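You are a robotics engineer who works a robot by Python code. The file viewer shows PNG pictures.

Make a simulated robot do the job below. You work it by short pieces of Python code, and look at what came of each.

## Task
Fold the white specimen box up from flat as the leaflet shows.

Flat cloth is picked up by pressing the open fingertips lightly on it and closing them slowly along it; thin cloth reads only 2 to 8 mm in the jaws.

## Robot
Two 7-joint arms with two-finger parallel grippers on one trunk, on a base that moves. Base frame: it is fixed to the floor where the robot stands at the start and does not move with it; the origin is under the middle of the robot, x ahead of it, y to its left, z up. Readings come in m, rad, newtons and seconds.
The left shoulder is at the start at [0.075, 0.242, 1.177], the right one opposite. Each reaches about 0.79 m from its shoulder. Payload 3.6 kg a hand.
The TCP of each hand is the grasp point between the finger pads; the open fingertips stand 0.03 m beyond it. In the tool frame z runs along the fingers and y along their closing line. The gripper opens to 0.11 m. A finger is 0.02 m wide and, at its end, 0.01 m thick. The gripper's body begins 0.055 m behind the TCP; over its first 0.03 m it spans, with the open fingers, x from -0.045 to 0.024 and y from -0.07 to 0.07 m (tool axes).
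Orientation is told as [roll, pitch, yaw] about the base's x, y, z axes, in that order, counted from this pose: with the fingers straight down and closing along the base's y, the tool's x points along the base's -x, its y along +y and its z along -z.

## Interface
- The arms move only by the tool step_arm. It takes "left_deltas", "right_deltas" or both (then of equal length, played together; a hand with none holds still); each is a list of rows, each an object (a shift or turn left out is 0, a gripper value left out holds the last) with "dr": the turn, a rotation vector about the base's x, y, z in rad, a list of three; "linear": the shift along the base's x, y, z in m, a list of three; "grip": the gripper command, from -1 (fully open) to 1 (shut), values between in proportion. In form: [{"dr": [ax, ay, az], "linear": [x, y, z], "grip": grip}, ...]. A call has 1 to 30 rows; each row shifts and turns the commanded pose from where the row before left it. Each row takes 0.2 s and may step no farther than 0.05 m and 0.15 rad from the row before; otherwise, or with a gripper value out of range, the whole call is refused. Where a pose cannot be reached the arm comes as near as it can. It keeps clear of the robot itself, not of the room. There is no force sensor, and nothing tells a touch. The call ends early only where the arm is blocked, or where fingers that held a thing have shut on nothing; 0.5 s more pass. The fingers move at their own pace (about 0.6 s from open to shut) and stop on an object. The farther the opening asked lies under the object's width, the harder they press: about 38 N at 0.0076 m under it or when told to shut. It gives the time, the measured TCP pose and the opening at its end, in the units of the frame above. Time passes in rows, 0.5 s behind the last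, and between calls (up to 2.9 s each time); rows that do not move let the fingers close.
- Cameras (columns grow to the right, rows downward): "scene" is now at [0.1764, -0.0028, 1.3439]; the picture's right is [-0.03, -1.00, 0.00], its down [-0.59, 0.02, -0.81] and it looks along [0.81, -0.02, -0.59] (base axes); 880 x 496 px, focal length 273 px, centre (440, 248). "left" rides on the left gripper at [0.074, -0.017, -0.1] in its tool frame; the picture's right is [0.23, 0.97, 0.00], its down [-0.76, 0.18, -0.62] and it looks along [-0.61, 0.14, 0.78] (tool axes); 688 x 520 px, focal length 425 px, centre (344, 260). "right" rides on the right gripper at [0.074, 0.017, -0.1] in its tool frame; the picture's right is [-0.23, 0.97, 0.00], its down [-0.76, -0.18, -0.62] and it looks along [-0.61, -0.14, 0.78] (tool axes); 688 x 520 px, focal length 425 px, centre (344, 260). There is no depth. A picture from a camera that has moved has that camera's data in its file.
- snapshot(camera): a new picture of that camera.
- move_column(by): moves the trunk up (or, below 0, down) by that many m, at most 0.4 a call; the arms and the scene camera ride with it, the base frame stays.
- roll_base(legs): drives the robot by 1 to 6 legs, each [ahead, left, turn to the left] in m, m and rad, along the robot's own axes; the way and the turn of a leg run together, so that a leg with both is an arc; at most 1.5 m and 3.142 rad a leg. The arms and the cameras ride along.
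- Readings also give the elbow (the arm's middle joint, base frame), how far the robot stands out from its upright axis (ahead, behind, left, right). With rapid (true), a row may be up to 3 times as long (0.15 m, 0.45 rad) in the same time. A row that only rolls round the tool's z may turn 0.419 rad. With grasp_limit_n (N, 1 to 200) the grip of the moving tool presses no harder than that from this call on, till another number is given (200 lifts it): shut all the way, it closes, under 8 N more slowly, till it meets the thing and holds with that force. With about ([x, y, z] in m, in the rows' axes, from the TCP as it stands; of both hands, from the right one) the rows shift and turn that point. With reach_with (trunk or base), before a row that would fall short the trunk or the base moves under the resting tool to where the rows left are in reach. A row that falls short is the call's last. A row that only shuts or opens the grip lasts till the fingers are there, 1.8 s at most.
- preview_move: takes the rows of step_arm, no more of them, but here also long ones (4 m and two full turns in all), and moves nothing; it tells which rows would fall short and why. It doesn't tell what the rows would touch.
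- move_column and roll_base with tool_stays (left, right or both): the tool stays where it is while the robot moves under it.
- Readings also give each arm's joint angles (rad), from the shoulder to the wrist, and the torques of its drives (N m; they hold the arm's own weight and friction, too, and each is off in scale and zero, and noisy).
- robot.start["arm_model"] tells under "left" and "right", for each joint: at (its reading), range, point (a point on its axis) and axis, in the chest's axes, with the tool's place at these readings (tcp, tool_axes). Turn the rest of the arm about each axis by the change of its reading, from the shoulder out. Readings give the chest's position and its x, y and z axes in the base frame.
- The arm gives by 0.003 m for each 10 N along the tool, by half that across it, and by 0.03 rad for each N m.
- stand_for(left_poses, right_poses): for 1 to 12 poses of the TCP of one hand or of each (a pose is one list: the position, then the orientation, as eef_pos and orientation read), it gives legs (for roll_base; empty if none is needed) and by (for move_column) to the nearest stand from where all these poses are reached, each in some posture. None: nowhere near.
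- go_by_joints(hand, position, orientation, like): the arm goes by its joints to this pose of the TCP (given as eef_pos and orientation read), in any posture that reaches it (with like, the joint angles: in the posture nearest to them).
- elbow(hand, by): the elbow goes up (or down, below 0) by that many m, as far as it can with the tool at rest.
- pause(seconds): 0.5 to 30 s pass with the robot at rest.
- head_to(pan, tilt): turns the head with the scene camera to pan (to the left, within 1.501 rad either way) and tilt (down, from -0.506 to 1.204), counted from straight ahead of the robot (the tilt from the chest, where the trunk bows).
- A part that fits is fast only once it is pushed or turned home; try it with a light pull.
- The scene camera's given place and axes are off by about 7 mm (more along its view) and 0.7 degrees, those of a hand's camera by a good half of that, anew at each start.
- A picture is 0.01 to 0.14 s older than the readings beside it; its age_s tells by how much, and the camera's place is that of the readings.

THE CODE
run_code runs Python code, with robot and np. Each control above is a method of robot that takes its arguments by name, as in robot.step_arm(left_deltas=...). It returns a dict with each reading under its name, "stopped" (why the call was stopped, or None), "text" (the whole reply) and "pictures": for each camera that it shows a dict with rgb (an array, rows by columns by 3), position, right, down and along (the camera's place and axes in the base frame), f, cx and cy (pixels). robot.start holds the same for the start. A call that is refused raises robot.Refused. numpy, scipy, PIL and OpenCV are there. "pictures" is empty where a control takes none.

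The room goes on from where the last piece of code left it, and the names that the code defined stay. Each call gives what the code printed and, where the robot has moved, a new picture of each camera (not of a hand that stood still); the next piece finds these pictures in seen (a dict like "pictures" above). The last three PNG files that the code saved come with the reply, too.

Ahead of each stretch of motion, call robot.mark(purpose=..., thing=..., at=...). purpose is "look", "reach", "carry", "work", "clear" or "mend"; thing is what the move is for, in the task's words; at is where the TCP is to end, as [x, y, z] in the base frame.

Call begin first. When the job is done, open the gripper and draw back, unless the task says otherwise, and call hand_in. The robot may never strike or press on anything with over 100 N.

Request:
begin()

```text
The code runs in /workdir/runs/start0.
t: 0.0
left_eef_pos: [0.5128, 0.2404, 1.0586]
left_orientation: [0.001, 0.0, 0.001]
left_opening: 0.1102
left_joint angles: [1.768, 0.792, -1.403, 1.686, 2.402, -2.201, 1.681]
left_joint torques: [15.02, -1.6, 6.51, -0.67, 0.13, 0.0, 0.0]
left_elbow: [0.3144, 0.4447, 1.1929]
right_eef_pos: [0.4457, -0.1655, 1.0812]
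right_orientation: [0.001, 0.002, 0.0]
right_opening: 0.1099
right_joint angles: [2.112, 0.714, -1.737, 1.937, -1.871, 1.887, -2.55]
right_joint torques: [13.7, -1.5, 6.38, -2.62, -0.11, 0.01, 0.03]
right_elbow: [0.3147, -0.4241, 1.2686]
trunk travel left (down, up): [-0.293, 0.47]
robot x, y, heading: [0.0025, 0.0056, 0.006]
stands out: [0.567, 0.275, 0.514, 0.49]
chest position: [0.0569, 0.0005, 1.1784]
chest axes: [[0.988, 0.0, -0.1547], [0.0, 1.0, 0.0], [0.1547, 0.0, 0.988]]
head pan, tilt: [-0.03, 0.63]
at 0 s; pictures: scene, right, left
```

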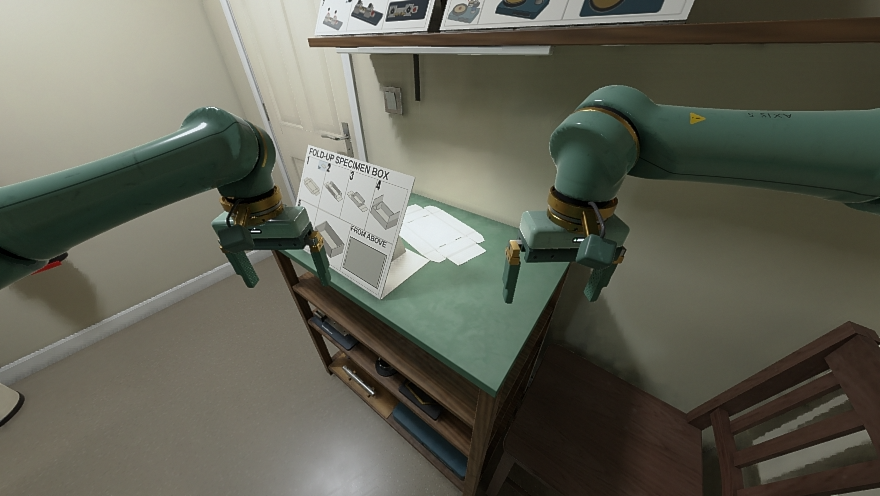

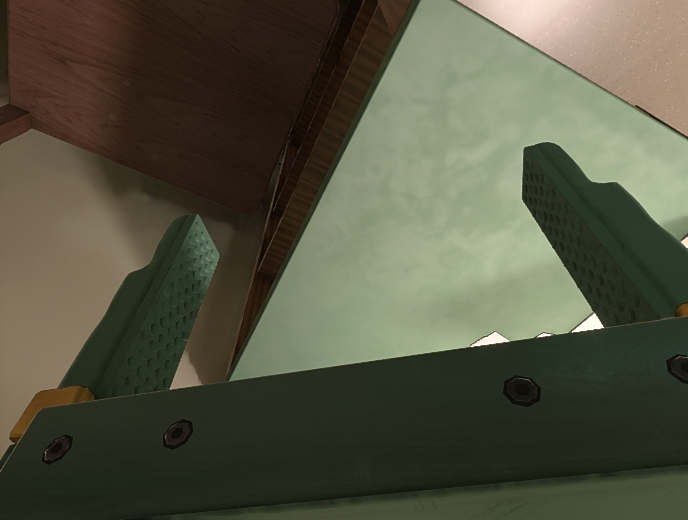

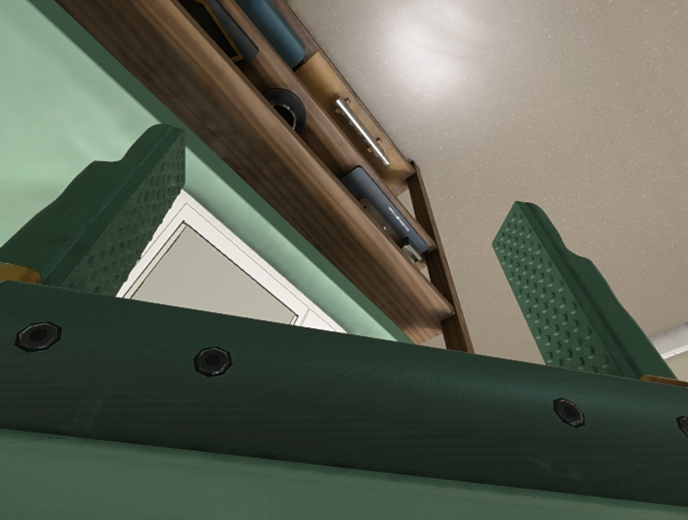

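```python
from PIL import Image
import cv2, json
print(robot.start.keys())
P=robot.start['pictures']
for k,v in P.items():
    print(k,{a:(b if a!='rgb' else b.shape) for a,b in v.items()})
print(robot.start['arm_model'])
im=P['scene']['rgb']
def crop(im,x0,y0,x1,y1,s,name):
    Image.fromarray(im[y0:y1,x0:x1]).resize(((x1-x0)*s,(y1-y0)*s),Image.LANCZOS).save(name)
crop(im,280,130,500,310,6,'a.png')
```

```text
dict_keys(['stopped', 'text', 't', 'left_eef_pos', 'left_orientation', 'left_opening', 'left_joint angles', 'left_joint torques', 'left_elbow', 'right_eef_pos', 'right_orientation', 'right_opening', 'right_joint angles', 'right_joint torques', 'right_elbow', 'trunk travel left (down, up)', 'robot x, y, heading', 'stands out', 'chest position', 'chest axes', 'head pan, tilt', 'pictures', 'arm_model'])
scene {'position': array([ 0.1764, -0.0028,  1.3439]), 'right': array([-0.0299, -0.9996,  0.    ]), 'down': array([-0.5889,  0.0176, -0.808 ]), 'along': array([ 0.8076, -0.0242, -0.5892]), 'f': 273.4, 'cx': 440.0, 'cy': 248.0, 'age_s': 0.024, 'rgb': (496, 880, 3)}
right {'position': array([ 0.371 , -0.1493,  1.1813]), 'right': array([ 2.280e-01,  9.736e-01, -2.000e-04]), 'down': array([ 0.7614, -0.1781,  0.6234]), 'along': array([ 0.6069, -0.1423, -0.782 ]), 'f': 425.4, 'cx': 344.0, 'cy': 260.0, 'age_s': 0.034, 'rgb': (520, 688, 3)}
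left {'position': array([0.4389, 0.2216, 1.1592]), 'right': array([-2.279e-01,  9.736e-01, -3.000e-04]), 'down': array([0.7613, 0.1785, 0.6233]), 'along': array([ 0.607 ,  0.1418, -0.782 ]), 'f': 425.4, 'cx': 344.0, 'cy': 260.0, 'age_s': 0.036, 'rgb': (520, 688, 3)}
{'left': {'at': [1.76854, 0.79151, -1.40359, 1.68651, 2.40157, -2.20069, 1.68075], 'range': [[-1.15192, 2.96706], [-0.40143, 2.56563], [-2.56563, 2.56563], [0.03491, 2.51327], [-2.86234, 2.86234], [-2.86234, 2.86234], [-3.00197, 3.00197]], 'point': [[0.0193, 0.1736, 0.0002], [0.0193, 0.2417, 0.0002], [0.0838, 0.3083, 0.0132], [0.2533, 0.4435, 0.0522], [0.3281, 0.3907, 0.0833], [0.44, 0.2398, 0.1388], [0.4485, 0.2398, 0.0845]], 'axis': [[0.0, -1.0, 0.0], [-0.1971, 0.0, 0.9804], [-0.6889, -0.7115, -0.1385], [0.3104, -0.1169, -0.9434], [-0.5711, 0.7705, -0.2833], [-0.9278, 0.0942, 0.3609], [-0.1548, 0.0001, 0.9879]], 'slides': [False, False, False, False, False, False, False], 'tcp': [0.4694, 0.2398, -0.0489], 'tool_axes': [[-0.988, -0.001, -0.1548], [-0.0009, 1.0, -0.0002], [0.1548, -0.0001, -0.9879]]}, 'right': {'at': [2.11202, 0.71436, -1.7366, 1.93732, -1.87134, 1.88688, -2.54993], 'range': [[-1.15192, 2.96706], [-0.40143, 2.56563], [-2.56563, 2.56563], [0.03491, 2.51327], [-2.86234, 2.86234], [-2.86234, 2.86234], [-3.00197, 3.00197]], 'point': [[0.0193, -0.1737, 0.0002], [0.0193, -0.2417, 0.0002], [0.0799, -0.3031, 0.0366], [0.2399, -0.4244, 0.1273], [0.2977, -0.3487, 0.1436], [0.3691, -0.1665, 0.1513], [0.3776, -0.1665, 0.097]], 'axis': [[0.0, -1.0, 0.0], [0.5157, 0.0, -0.8567], [0.6473, -0.6551, 0.3896], [-0.4161, 0.1246, 0.9008], [0.3643, 0.9305, 0.0395], [-0.4003, 0.7184, -0.5689], [0.1544, -0.0001, -0.988]], 'slides': [False, False, False, False, False, False, False], 'tcp': [0.3984, -0.1665, -0.0364],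 'tool_axes': [[-0.988, -0.0004, -0.1544], [-0.0004, 1.0, -0.0002], [0.1544, -0.0001, -0.988]]}}
at 0 s; pictures: a.png
```

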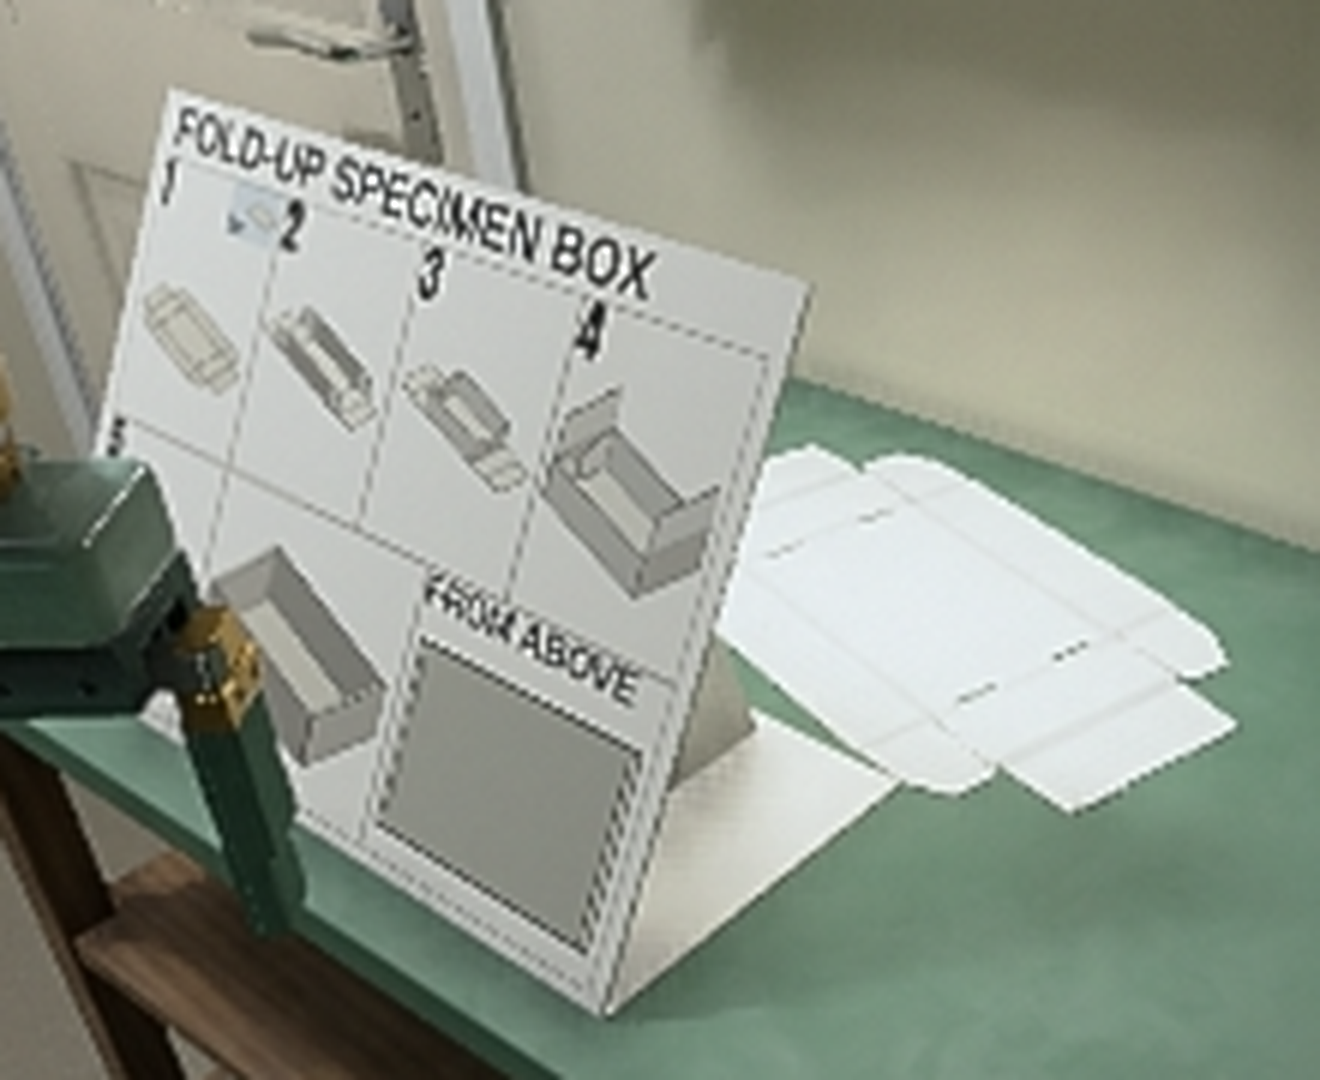

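```python
def ray(c,u,v):
    d=np.array(c['along'])+np.array(c['right'])*(u-c['cx'])/c['f']+np.array(c['down'])*(v-c['cy'])/c['f']
    return np.array(c['position']),d/np.linalg.norm(d)
def onz(c,u,v,z):
    o,d=ray(c,u,v); return o+d*(z-o[2])/d[2]
def tri(obs):
    A=np.zeros((3,3));b=np.zeros(3);R=[]
    for c,u,v in obs:
        o,d=ray(c,u,v);M=np.eye(3)-np.outer(d,d);A+=M;b+=M@o;R.append((o,M))
    p=np.linalg.solve(A,b)
    return p,[round(float(np.linalg.norm(M@(p-o))),4) for o,M in R]
def proj(c,p):
    q=np.array(p)-c['position'];z=q@c['along']
    return np.stack([c['cx']+c['f']*(q@c['right'])/z,c['cy']+c['f']*(q@c['down'])/z],-1)
np.set_printoptions(precision=4,suppress=True)
S0,R0,L0=P['scene'],P['right'],P['left']
print(tri([(S0,280+605/6,130+1018/6),(L0,185,189)]))
print(tri([(S0,280+1072/6,130+812/6),(R0,497,331)]))
crop(R0['rgb'],440,200,688,360,5,'b.png')
crop(im,280,0,720,60,3,'c.png')
```

```text
(array([0.6441, 0.1298, 0.8446]), [0.0042, 0.0042])
(array([ 0.7368, -0.0694,  0.877 ]), [0.0002, 0.0002])
at 0 s; pictures: b.png, c.png
```

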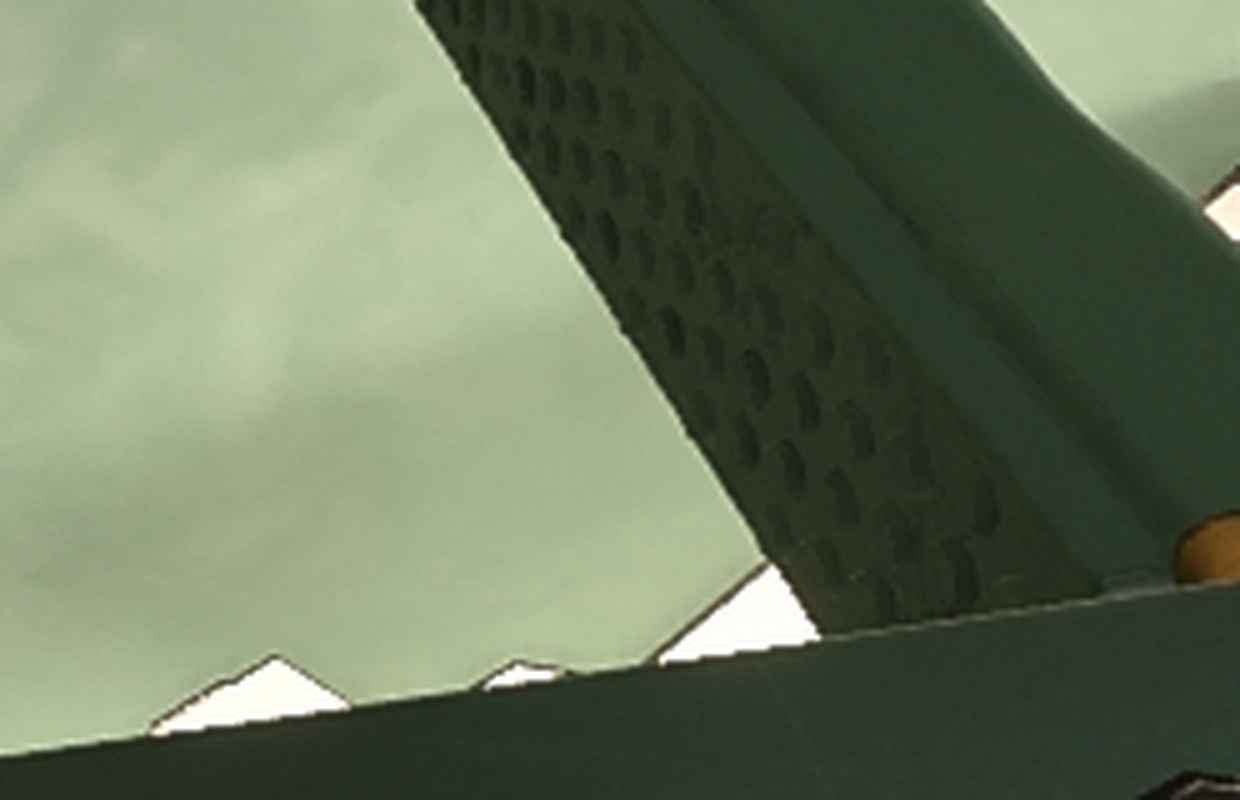

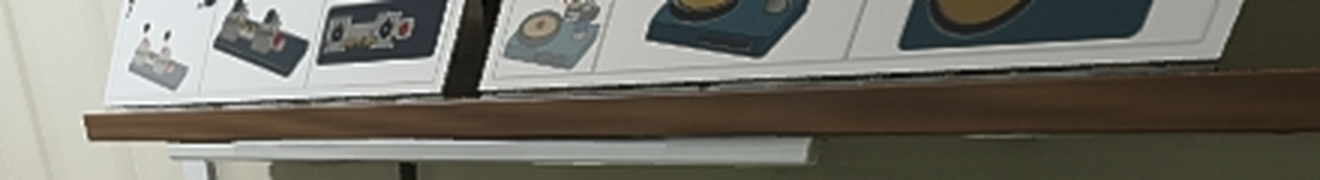

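```python
def topview(c,z,x0,x1,y0,y1,res,name=None,grid=0.1,O=np.zeros(2),th=0):
    # picture: up = +x, left=+y in a frame with origin O and heading th
    xs=np.arange(x1,x0,-res);ys=np.arange(y1,y0,-res)
    X,Y=np.meshgrid(xs,ys,indexing='ij')
    XX=O[0]+np.cos(th)*X-np.sin(th)*Y;YY=O[1]+np.sin(th)*X+np.cos(th)*Y
    p=np.stack([XX,YY,np.full_like(X,z)],-1)
    uv=proj(c,p).astype(np.float32)
    uv[((p-c['position'])@c['along'])<=0]=-10
    out=cv2.remap(c['rgb'],uv[...,0],uv[...,1],cv2.INTER_CUBIC).copy()
    if grid:
        ov=out.copy()
        for g in np.arange(np.ceil(x0/grid)*grid,x1,grid):
            r=int(round((x1-g)/res));cv2.line(ov,(0,r),(out.shape[1],r),(255,0,0),1);cv2.putText(out,'%.2f'%g,(2,r-2),0,0.45,(255,255,0),1)
        for g in np.arange(np.ceil(y0/grid)*grid,y1,grid):
            r=int(round((y1-g)/res));cv2.line(ov,(r,0),(r,out.shape[0]),(255,0,0),1);cv2.putText(out,'%.2f'%g,(r+2,12),0,0.45,(255,255,0),1)
        out=(0.7*out+0.3*ov).astype(np.uint8)
    if name: Image.fromarray(out).save(name)
    return out
topview(S0,0.855,0.3,1.5,-0.5,0.8,0.0012,'a.png')
for n,uv in dict(near=(495,392),left=(277,251),right=(570,263),backR=(519,227),backL=(412,193)).items(): print(n,onz(S0,*uv,0.855))
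for uv in [(419,0),(229,380),(458,0),(688,139)]: print(onz(R0,*uv,0.855))
for uv in [(58,0),(412,342)]: print(onz(L0,*uv,0.855))
```

```text
near [ 0.4132 -0.1069  0.855 ]
left [0.8459 0.4648 0.855 ]
right [ 0.7637 -0.3875  0.855 ]
backR [ 0.9594 -0.2944  0.855 ]
backL [1.2411 0.0827 0.855 ]
[ 0.422  -0.1105  0.855 ]
[ 0.7802 -0.3947  0.855 ]
[ 0.4279 -0.0855  0.855 ]
[0.5664 0.0873 0.855 ]
[0.5161 0.0589 0.855 ]
[0.7686 0.3741 0.855 ]
at 0 s; pictures: a.png
```

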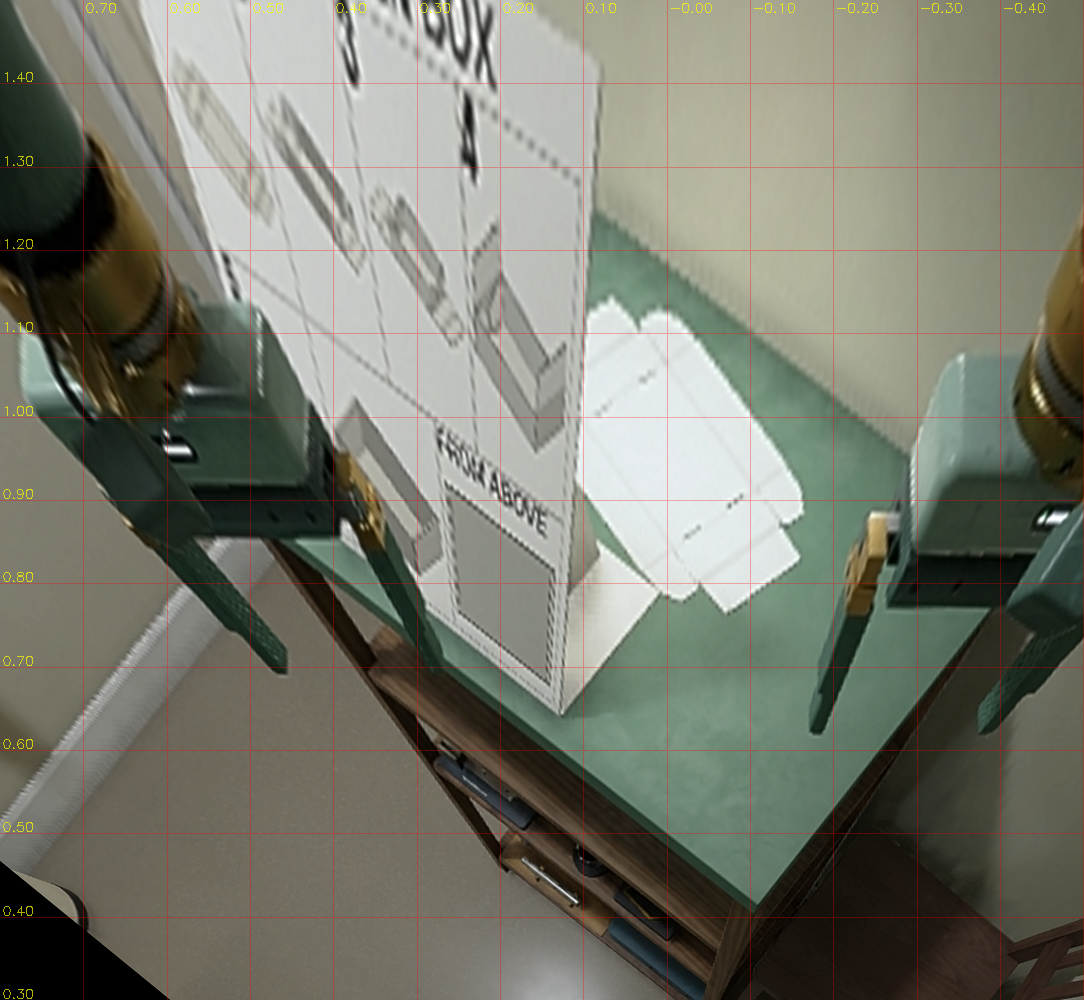

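```python
for uv in [(556,338),(503,450),(700,425)]: print('seat',onz(S0,*uv,0.46))
print('seat tri',tri([(S0,688,412),(R0,30,128)]))
for uv in [(852,322),(688,412)]: print('back',onz(S0,*uv,0.9),onz(S0,*uv,0.46))
print('leg',onz(S0,332,375,0))
for pose in [[0.95,0,0.885,0,0,0],[0.88,-0.03,0.88,0,-0.5,0],[0.83,-0.08,0.88,0,-0.7,0],[0.6,-0.08,0.885,0,0,0]]:
    print(pose,robot.stand_for(right_poses=[pose]))
print(robot.stand_for(left_poses=[[0.6,-0.08,0.885,0,0,0]],right_poses=[[0.6,-0.08,0.885,0,0,0]]))
ims=[robot.snapshot(camera='scene')['pictures']['scene']['rgb'].astype(float) for i in range(8)]
av=np.mean(ims,0)
crop(av.astype(np.uint8),295,140,420,240,10,'a.png')
g=np.clip((av-170)*3,0,255).astype(np.uint8)
crop(g,390,195,495,275,12,'b.png')
```

```text
seat [ 0.7976 -0.4602  0.46  ]
seat [ 0.4488 -0.1828  0.46  ]
seat [ 0.4926 -0.7684  0.46  ]
seat tri (array([ 0.5133, -0.7229,  0.4954]), [0.0054, 0.0054])
back [ 0.5078 -0.8411  0.9   ] [ 0.8363 -1.6721  0.46  ]
back [ 0.353  -0.3832  0.9   ] [ 0.528  -0.7604  0.46  ]
leg [0.9369 0.525  0.    ]
[0.95, 0, 0.885, 0, 0, 0] {'stopped': None, 'text': 'legs: [[0.3, 0.225, 0.0], [0.0, 0.0, 0.262]]\nby: -0.1', 'legs': [[0.3, 0.225, 0.0], [0.0, 0.0, 0.262]], 'by': -0.1, 'pictures': {}}
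[0.88, -0.03, 0.88, 0, -0.5, 0] {'stopped': None, 'text': 'legs: [[0.225, 0.15, 0.0]]\nby: -0.1', 'legs': [[0.225, 0.15, 0.0]], 'by': -0.1, 'pictures': {}}
[0.83, -0.08, 0.88, 0, -0.7, 0] {'stopped': None, 'text': 'legs: [[0.15, 0.0, 0.0]]\nby: -0.1', 'legs': [[0.15, 0.0, 0.0]], 'by': -0.1, 'pictures': {}}
[0.6, -0.08, 0.885, 0, 0, 0] {'stopped': None, 'text': 'legs: []\nby: -0.2', 'legs': [], 'by': -0.2, 'pictures': {}}
{'stopped': None, 'text': 'legs: [[0.075, -0.075, 0.0]]\nby: -0.1', 'legs': [[0.075, -0.075, 0.0]], 'by': -0.1, 'pictures': {}}
at 0 s; pictures: scene, a.png, b.png
```

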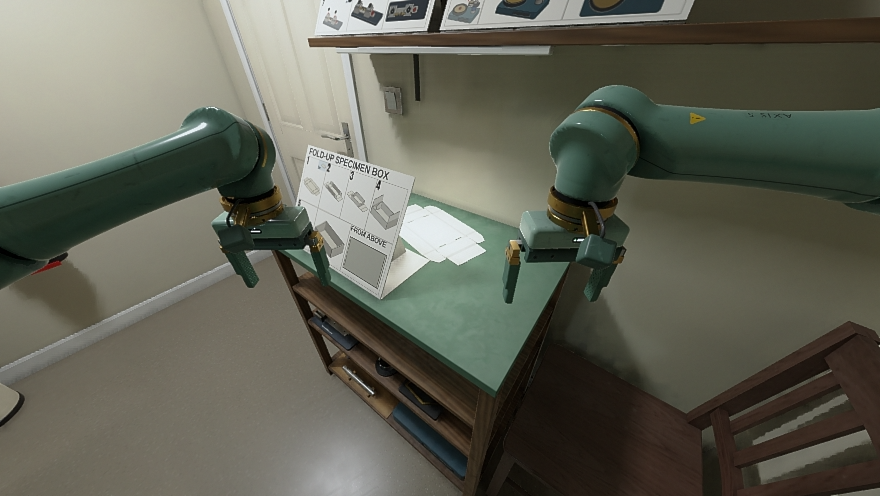

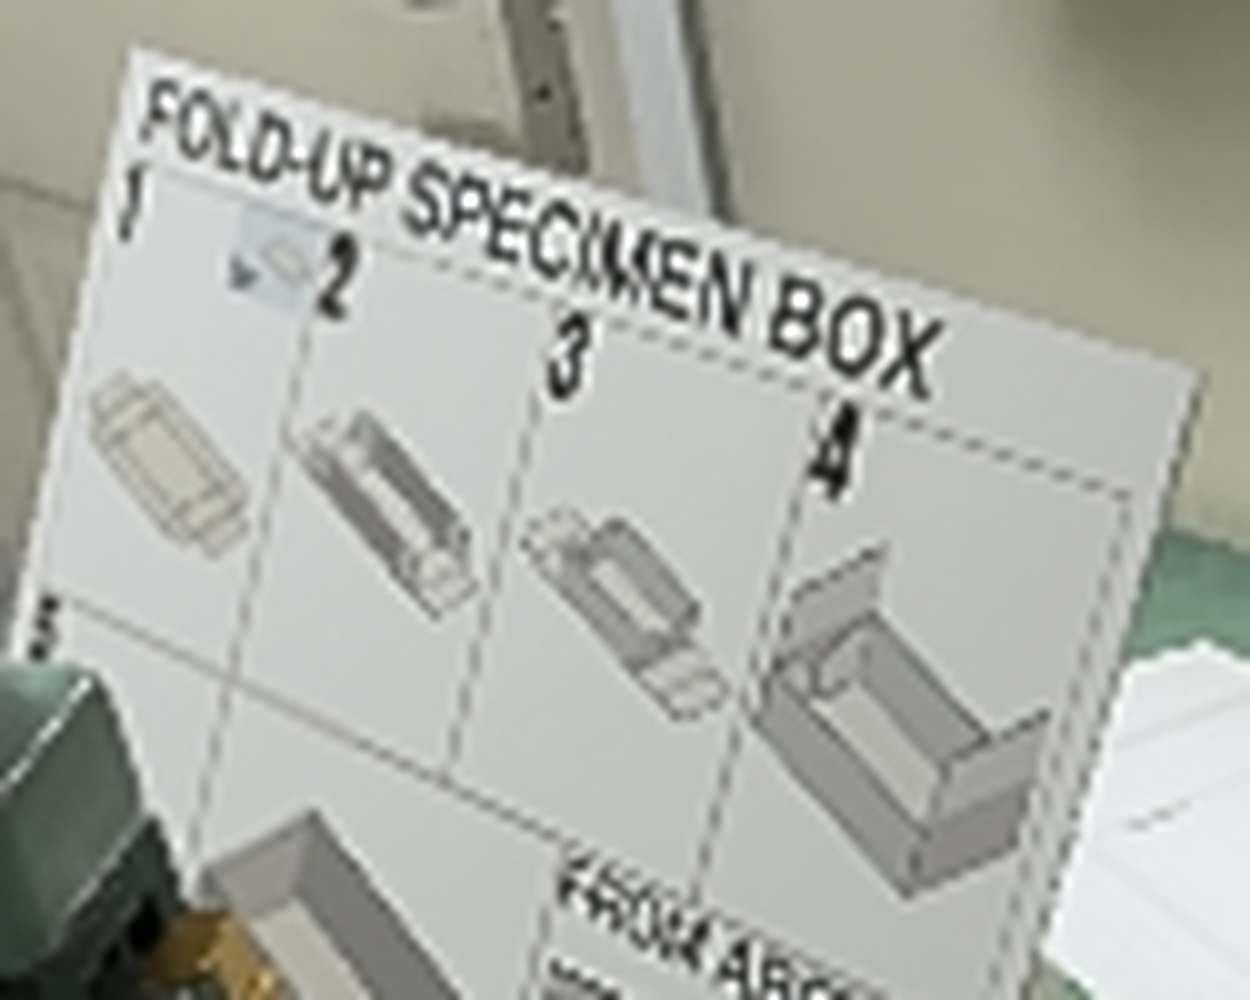

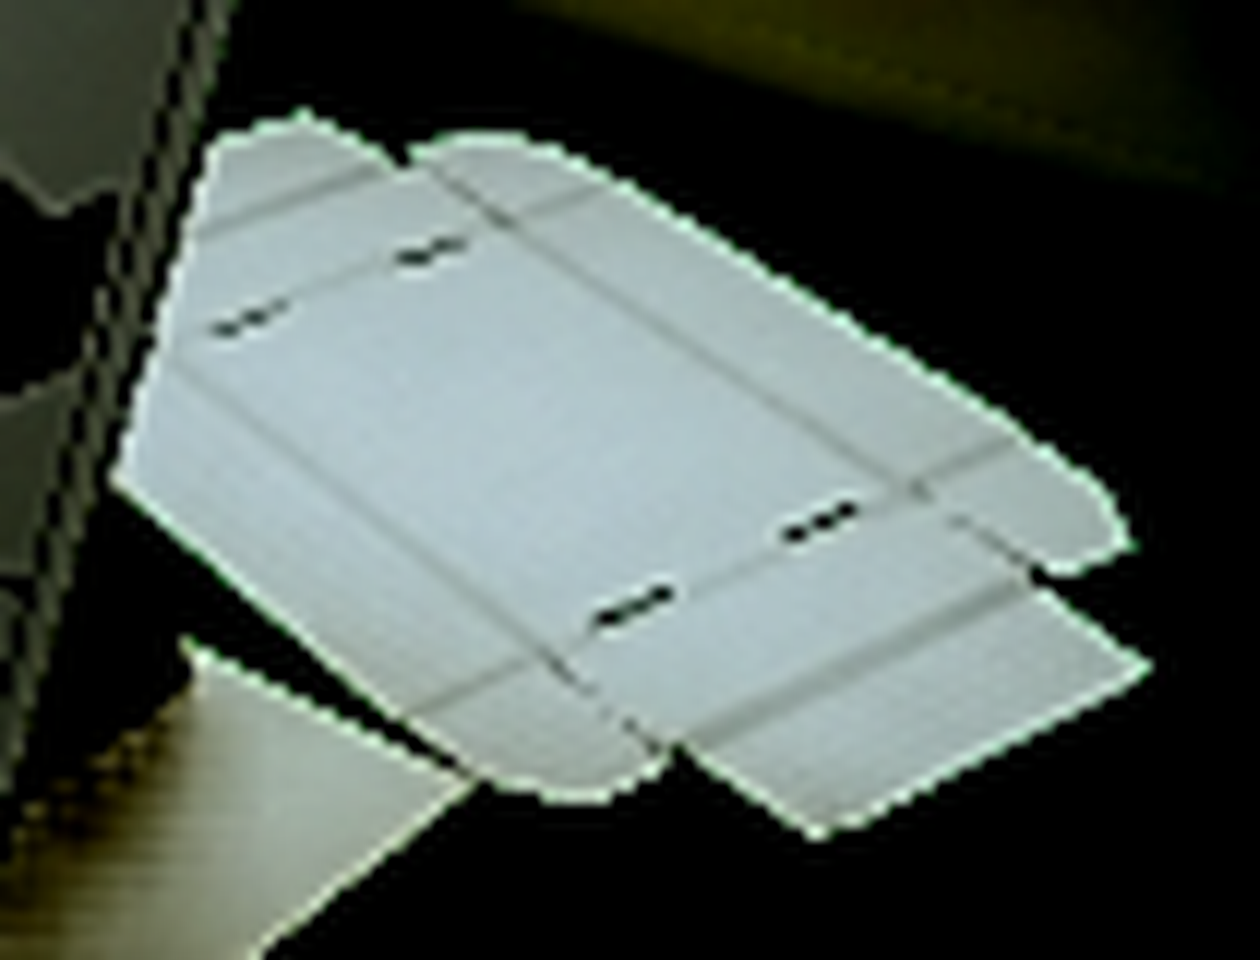

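```python
robot.mark(purpose="look",thing="white specimen box and the free corner of the table",at=robot.start['right_eef_pos'])
r=robot.head_to(pan=-0.1,tilt=0.98)
print(r['text'])
```

```text
t: 1.2
left_eef_pos: [0.513, 0.2405, 1.0585]
left_orientation: [0.001, 0.001, 0.001]
left_opening: 0.1102
left_joint angles: [1.768, 0.791, -1.403, 1.686, 2.402, -2.201, 1.681]
left_joint torques: [15.1, -1.55, 6.39, -0.73, 0.11, 0.02, 0.01]
left_elbow: [0.3144, 0.4447, 1.1929]
right_eef_pos: [0.4456, -0.1653, 1.0816]
right_orientation: [0.001, 0.002, 0.0]
right_opening: 0.1099
right_joint angles: [2.114, 0.714, -1.737, 1.937, -1.871, 1.888, -2.55]
right_joint torques: [13.74, -1.27, 6.59, -2.67, -0.12, 0.02, 0.02]
right_elbow: [0.3147, -0.4241, 1.2686]
trunk travel left (down, up): [-0.293, 0.47]
robot x, y, heading: [0.0025, 0.0056, 0.006]
stands out: [0.567, 0.275, 0.514, 0.49]
chest position: [0.0569, 0.0005, 1.1784]
chest axes: [[0.988, 0.0, -0.1547], [0.0, 1.0, 0.0], [0.1547, 0.0, 0.988]]
head pan, tilt: [-0.098, 0.977]
at 1 s; pictures: scene
```

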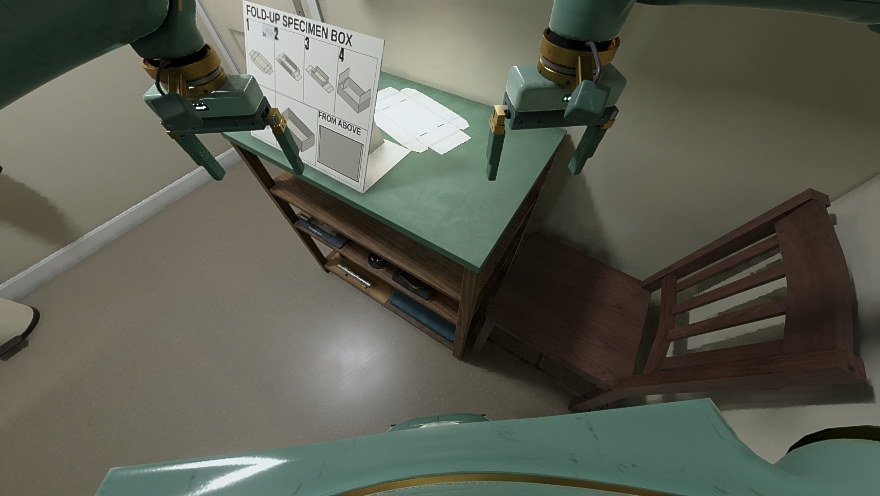

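```python
S1=seen['scene'];print({a:b for a,b in S1.items() if a!='rgb'})
for z in (0.1,0.25,0.6,0.9): print('base',z,[onz(S1,*uv,z) for uv in [(390,427),(440,415),(486,416)]])
print('table corner',onz(S1,478,270,0.855),'leg',onz(S1,461,361,0),'left leg',onz(S1,328,274,0))
print('seat',[onz(S1,*uv,0.46) for uv in [(486,318),(610,392),(530,233),(645,285)]])
print('legs',[onz(S1,*uv,0.0) for uv in [(477,349),(572,408)]])
print('back',[onz(S1,*uv,0.92) for uv in [(865,400),(815,192)]])
from scipy.spatial.transform import Rotation as Rot
from scipy.optimize import least_squares
AM=robot.start['arm_model']
def fk(h,q):
    m=AM[h];R=np.eye(3);t=np.zeros(3);pts=[]
    for i in range(7):
        p=np.array(m['point'][i]);a=np.array(m['axis'][i]);a=a/np.linalg.norm(a)
        pts.append(R@p+t)
        Ri=Rot.from_rotvec(a*(q[i]-m['at'][i])).as_matrix()
        t=t+R@(p-Ri@p);R=R@Ri
    return R@np.array(m['tcp'])+t,R@np.array(m['tool_axes']).T,np.array(pts)
for h in ('left','right'):
    p,R,pts=fk(h,AM[h]['at']);print(np.linalg.norm(pts[3]-pts[1]),np.linalg.norm(pts[5]-pts[3]),np.linalg.norm(p-pts[5]))
crop(S1['rgb'],470,0,650,190,6,'a.png')
crop(S1['rgb'],130,20,320,190,6,'b.png')
```

```text
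{'position': array([ 0.1576, -0.0074,  1.3141]), 'right': array([-0.0981, -0.9952,  0.0001]), 'down': array([-0.8253,  0.0813, -0.5589]), 'along': array([ 0.5561, -0.0549, -0.8293]), 'f': 273.4, 'cx': 440.0, 'cy': 248.0, 'age_s': 0.023}
base 0.1 [array([0.1918, 0.1758, 0.1   ]), array([ 0.2115, -0.0128,  0.1   ]), array([ 0.1912, -0.1859,  0.1   ])]
base 0.25 [array([0.1876, 0.1531, 0.25  ]), array([ 0.2049, -0.0122,  0.25  ]), array([ 0.1871, -0.1638,  0.25  ])]
base 0.6 [array([0.1777, 0.1003, 0.6   ]), array([ 0.1893, -0.0106,  0.6   ]), array([ 0.1774, -0.1124,  0.6   ])]
base 0.9 [array([0.1693, 0.0551, 0.9   ]), array([ 0.176 , -0.0093,  0.9   ]), array([ 0.1691, -0.0683,  0.9   ])]
table corner [ 0.4076 -0.1054  0.855 ] leg [ 0.4147 -0.1285  0.    ] left leg [0.9286 0.5294 0.    ]
seat [array([ 0.446 , -0.1844,  0.46  ]), array([ 0.2035, -0.487 ,  0.46  ]), array([ 0.7662, -0.4213,  0.46  ]), array([ 0.5076, -0.7532,  0.46  ])]
legs [array([ 0.4595, -0.2098,  0.    ]), array([ 0.1869, -0.5618, -0.    ])]
back [array([ 0.1385, -0.5456,  0.92  ]), array([ 0.4833, -0.7996,  0.92  ])]
0.3133420495241582 0.28956888645018475 0.18998855228671016
0.3133656969101755 0.28944956382762094 0.1899731033593966
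at 1 s; pictures: a.png, b.png
```

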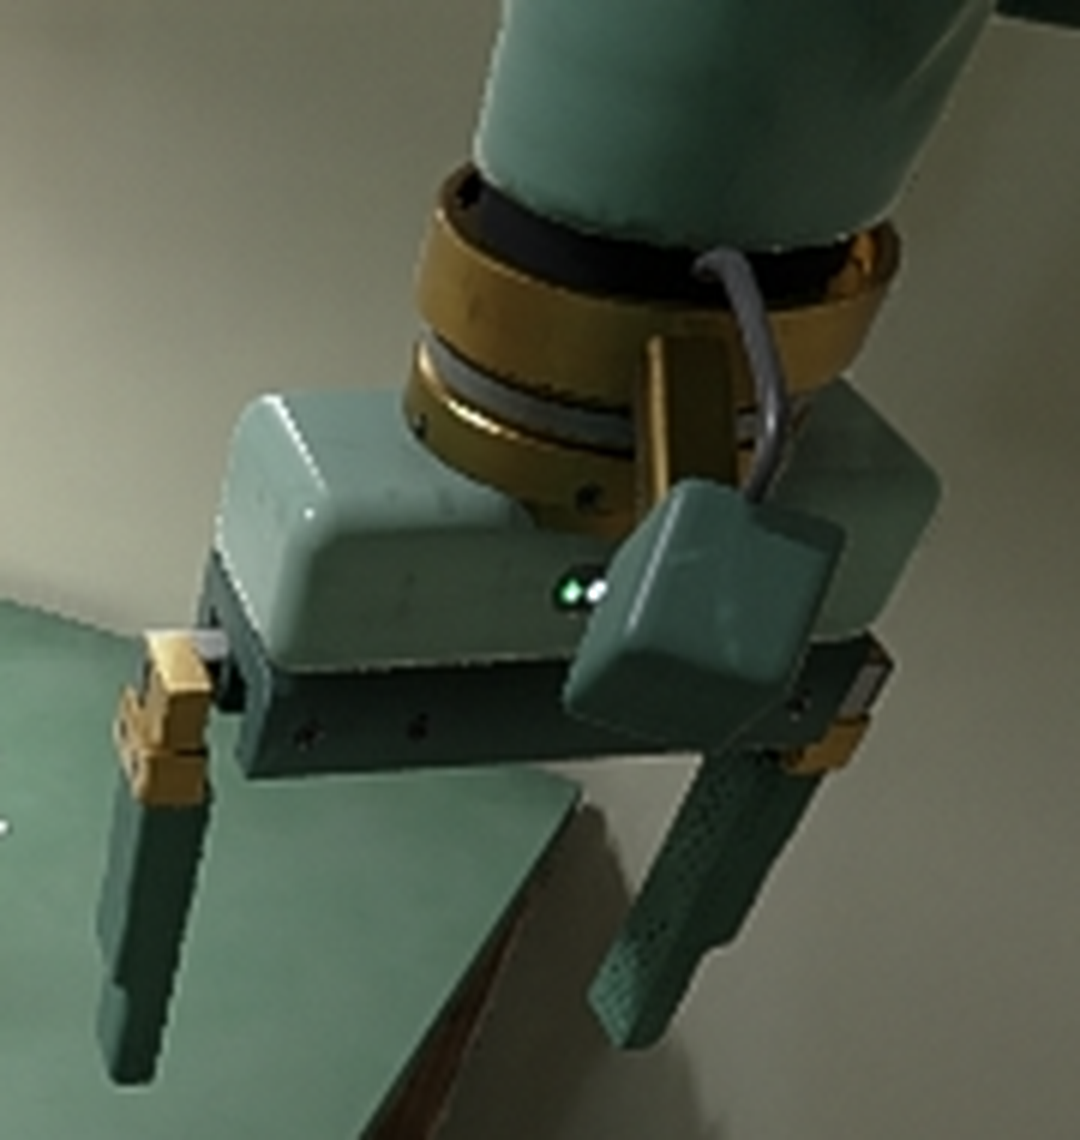

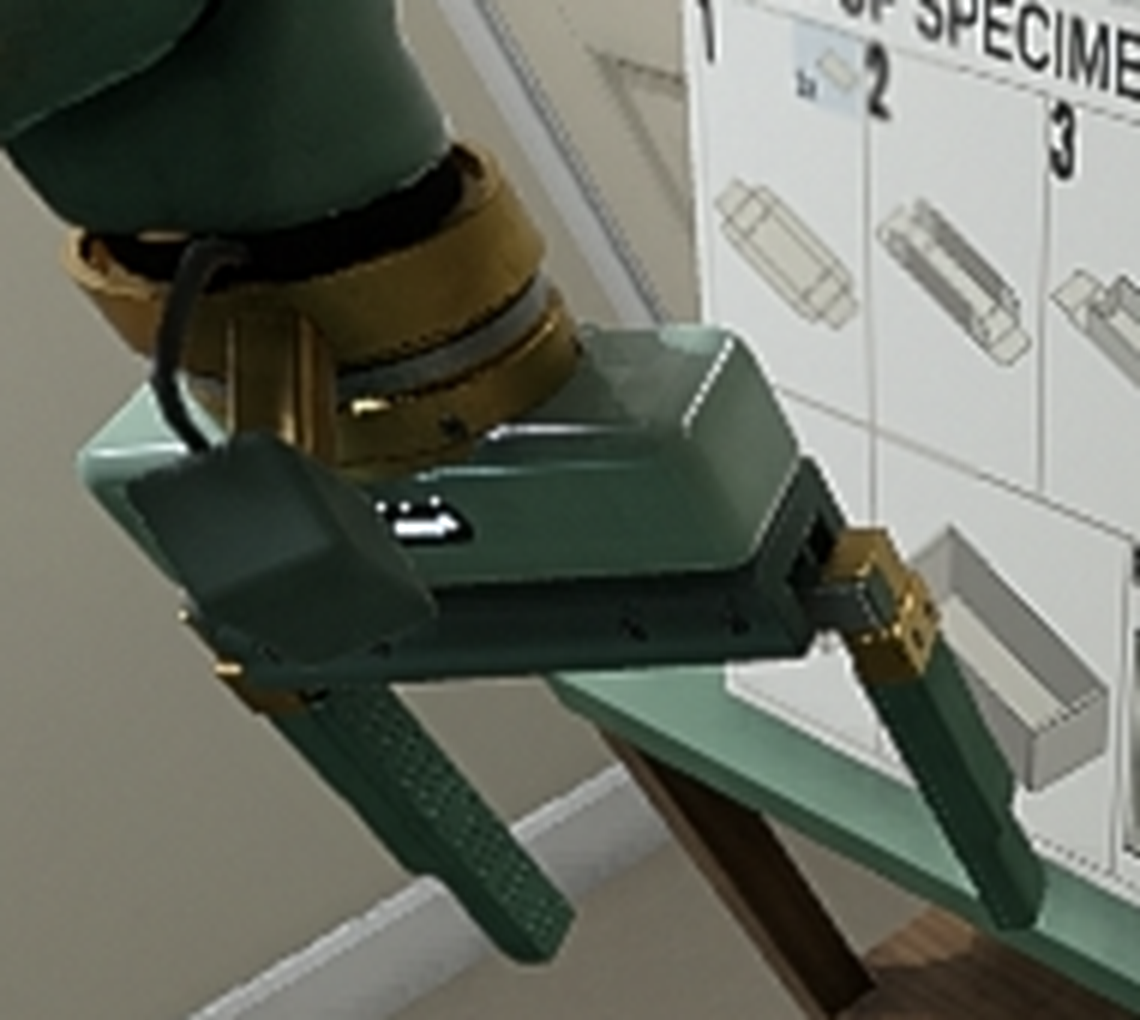

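```python
robot.mark(purpose="reach",thing="white specimen box",at=[0.86,-0.06,0.89])
r=robot.roll_base(legs=[[0.14,-0.005,0.0]],tool_stays="left")
print(r['text']);last=r
```

```text
t: 4.8
left_eef_pos: [0.5122, 0.2417, 1.0576]
left_orientation: [0.002, 0.002, 0.004]
left_opening: 0.1102
left_joint angles: [1.866, 1.073, -1.459, 2.274, 2.498, -2.108, 1.941]
left_joint torques: [10.0, -2.77, 5.27, -1.83, 0.11, 0.04, 0.01]
left_elbow: [0.3855, 0.4995, 1.2024]
right_eef_pos: [0.5879, -0.1685, 1.0819]
right_orientation: [-0.002, 0.001, 0.006]
right_opening: 0.1099
right_joint angles: [2.112, 0.714, -1.737, 1.936, -1.871, 1.887, -2.55]
right_joint torques: [13.9, -1.41, 6.4, -2.5, -0.13, 0.07, 0.01]
right_elbow: [0.4522, -0.4258, 1.2669]
trunk travel left (down, up): [-0.293, 0.47]
robot x, y, heading: [0.1393, -0.0046, 0.011]
stands out: [0.502, 0.289, 0.566, 0.489]
chest position: [0.1971, -0.0049, 1.1802]
chest axes: [[0.988, 0.0047, -0.1547], [-0.0048, 1.0, -0.0003], [0.1547, 0.001, 0.988]]
head pan, tilt: [-0.098, 0.977]
at 5 s; pictures: scene, right
```

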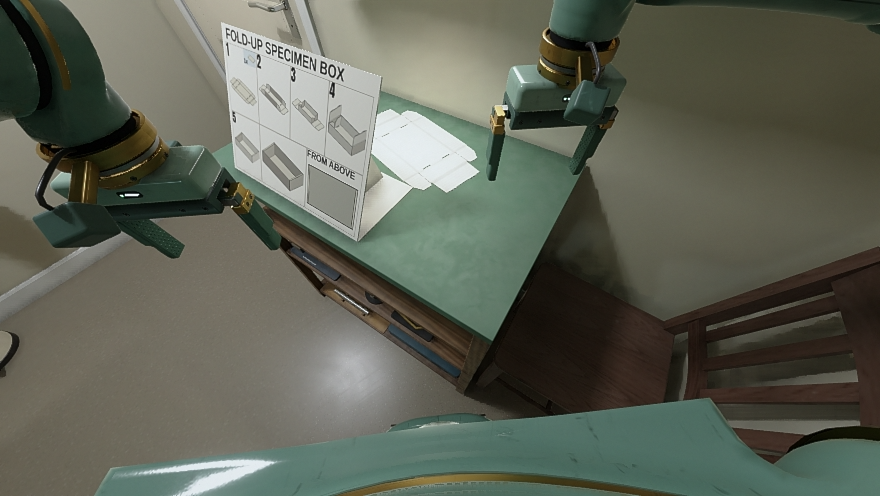

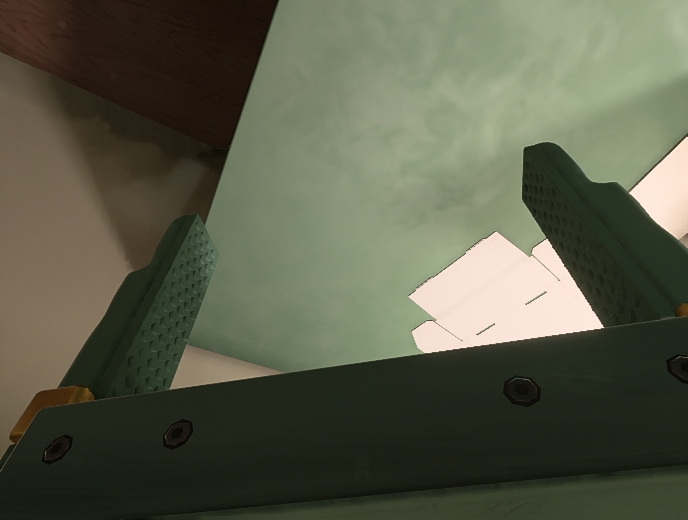

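```python
S2=seen['scene'];R2=seen['right']
crop(R2['rgb'],400,215,620,365,6,'a.png')
crop(S2['rgb'],360,100,490,205,10,'b.png')
crop(S2['rgb'],210,15,400,250,5,'c.png')
```

```text
at 5 s; pictures: a.png, b.png, c.png
```

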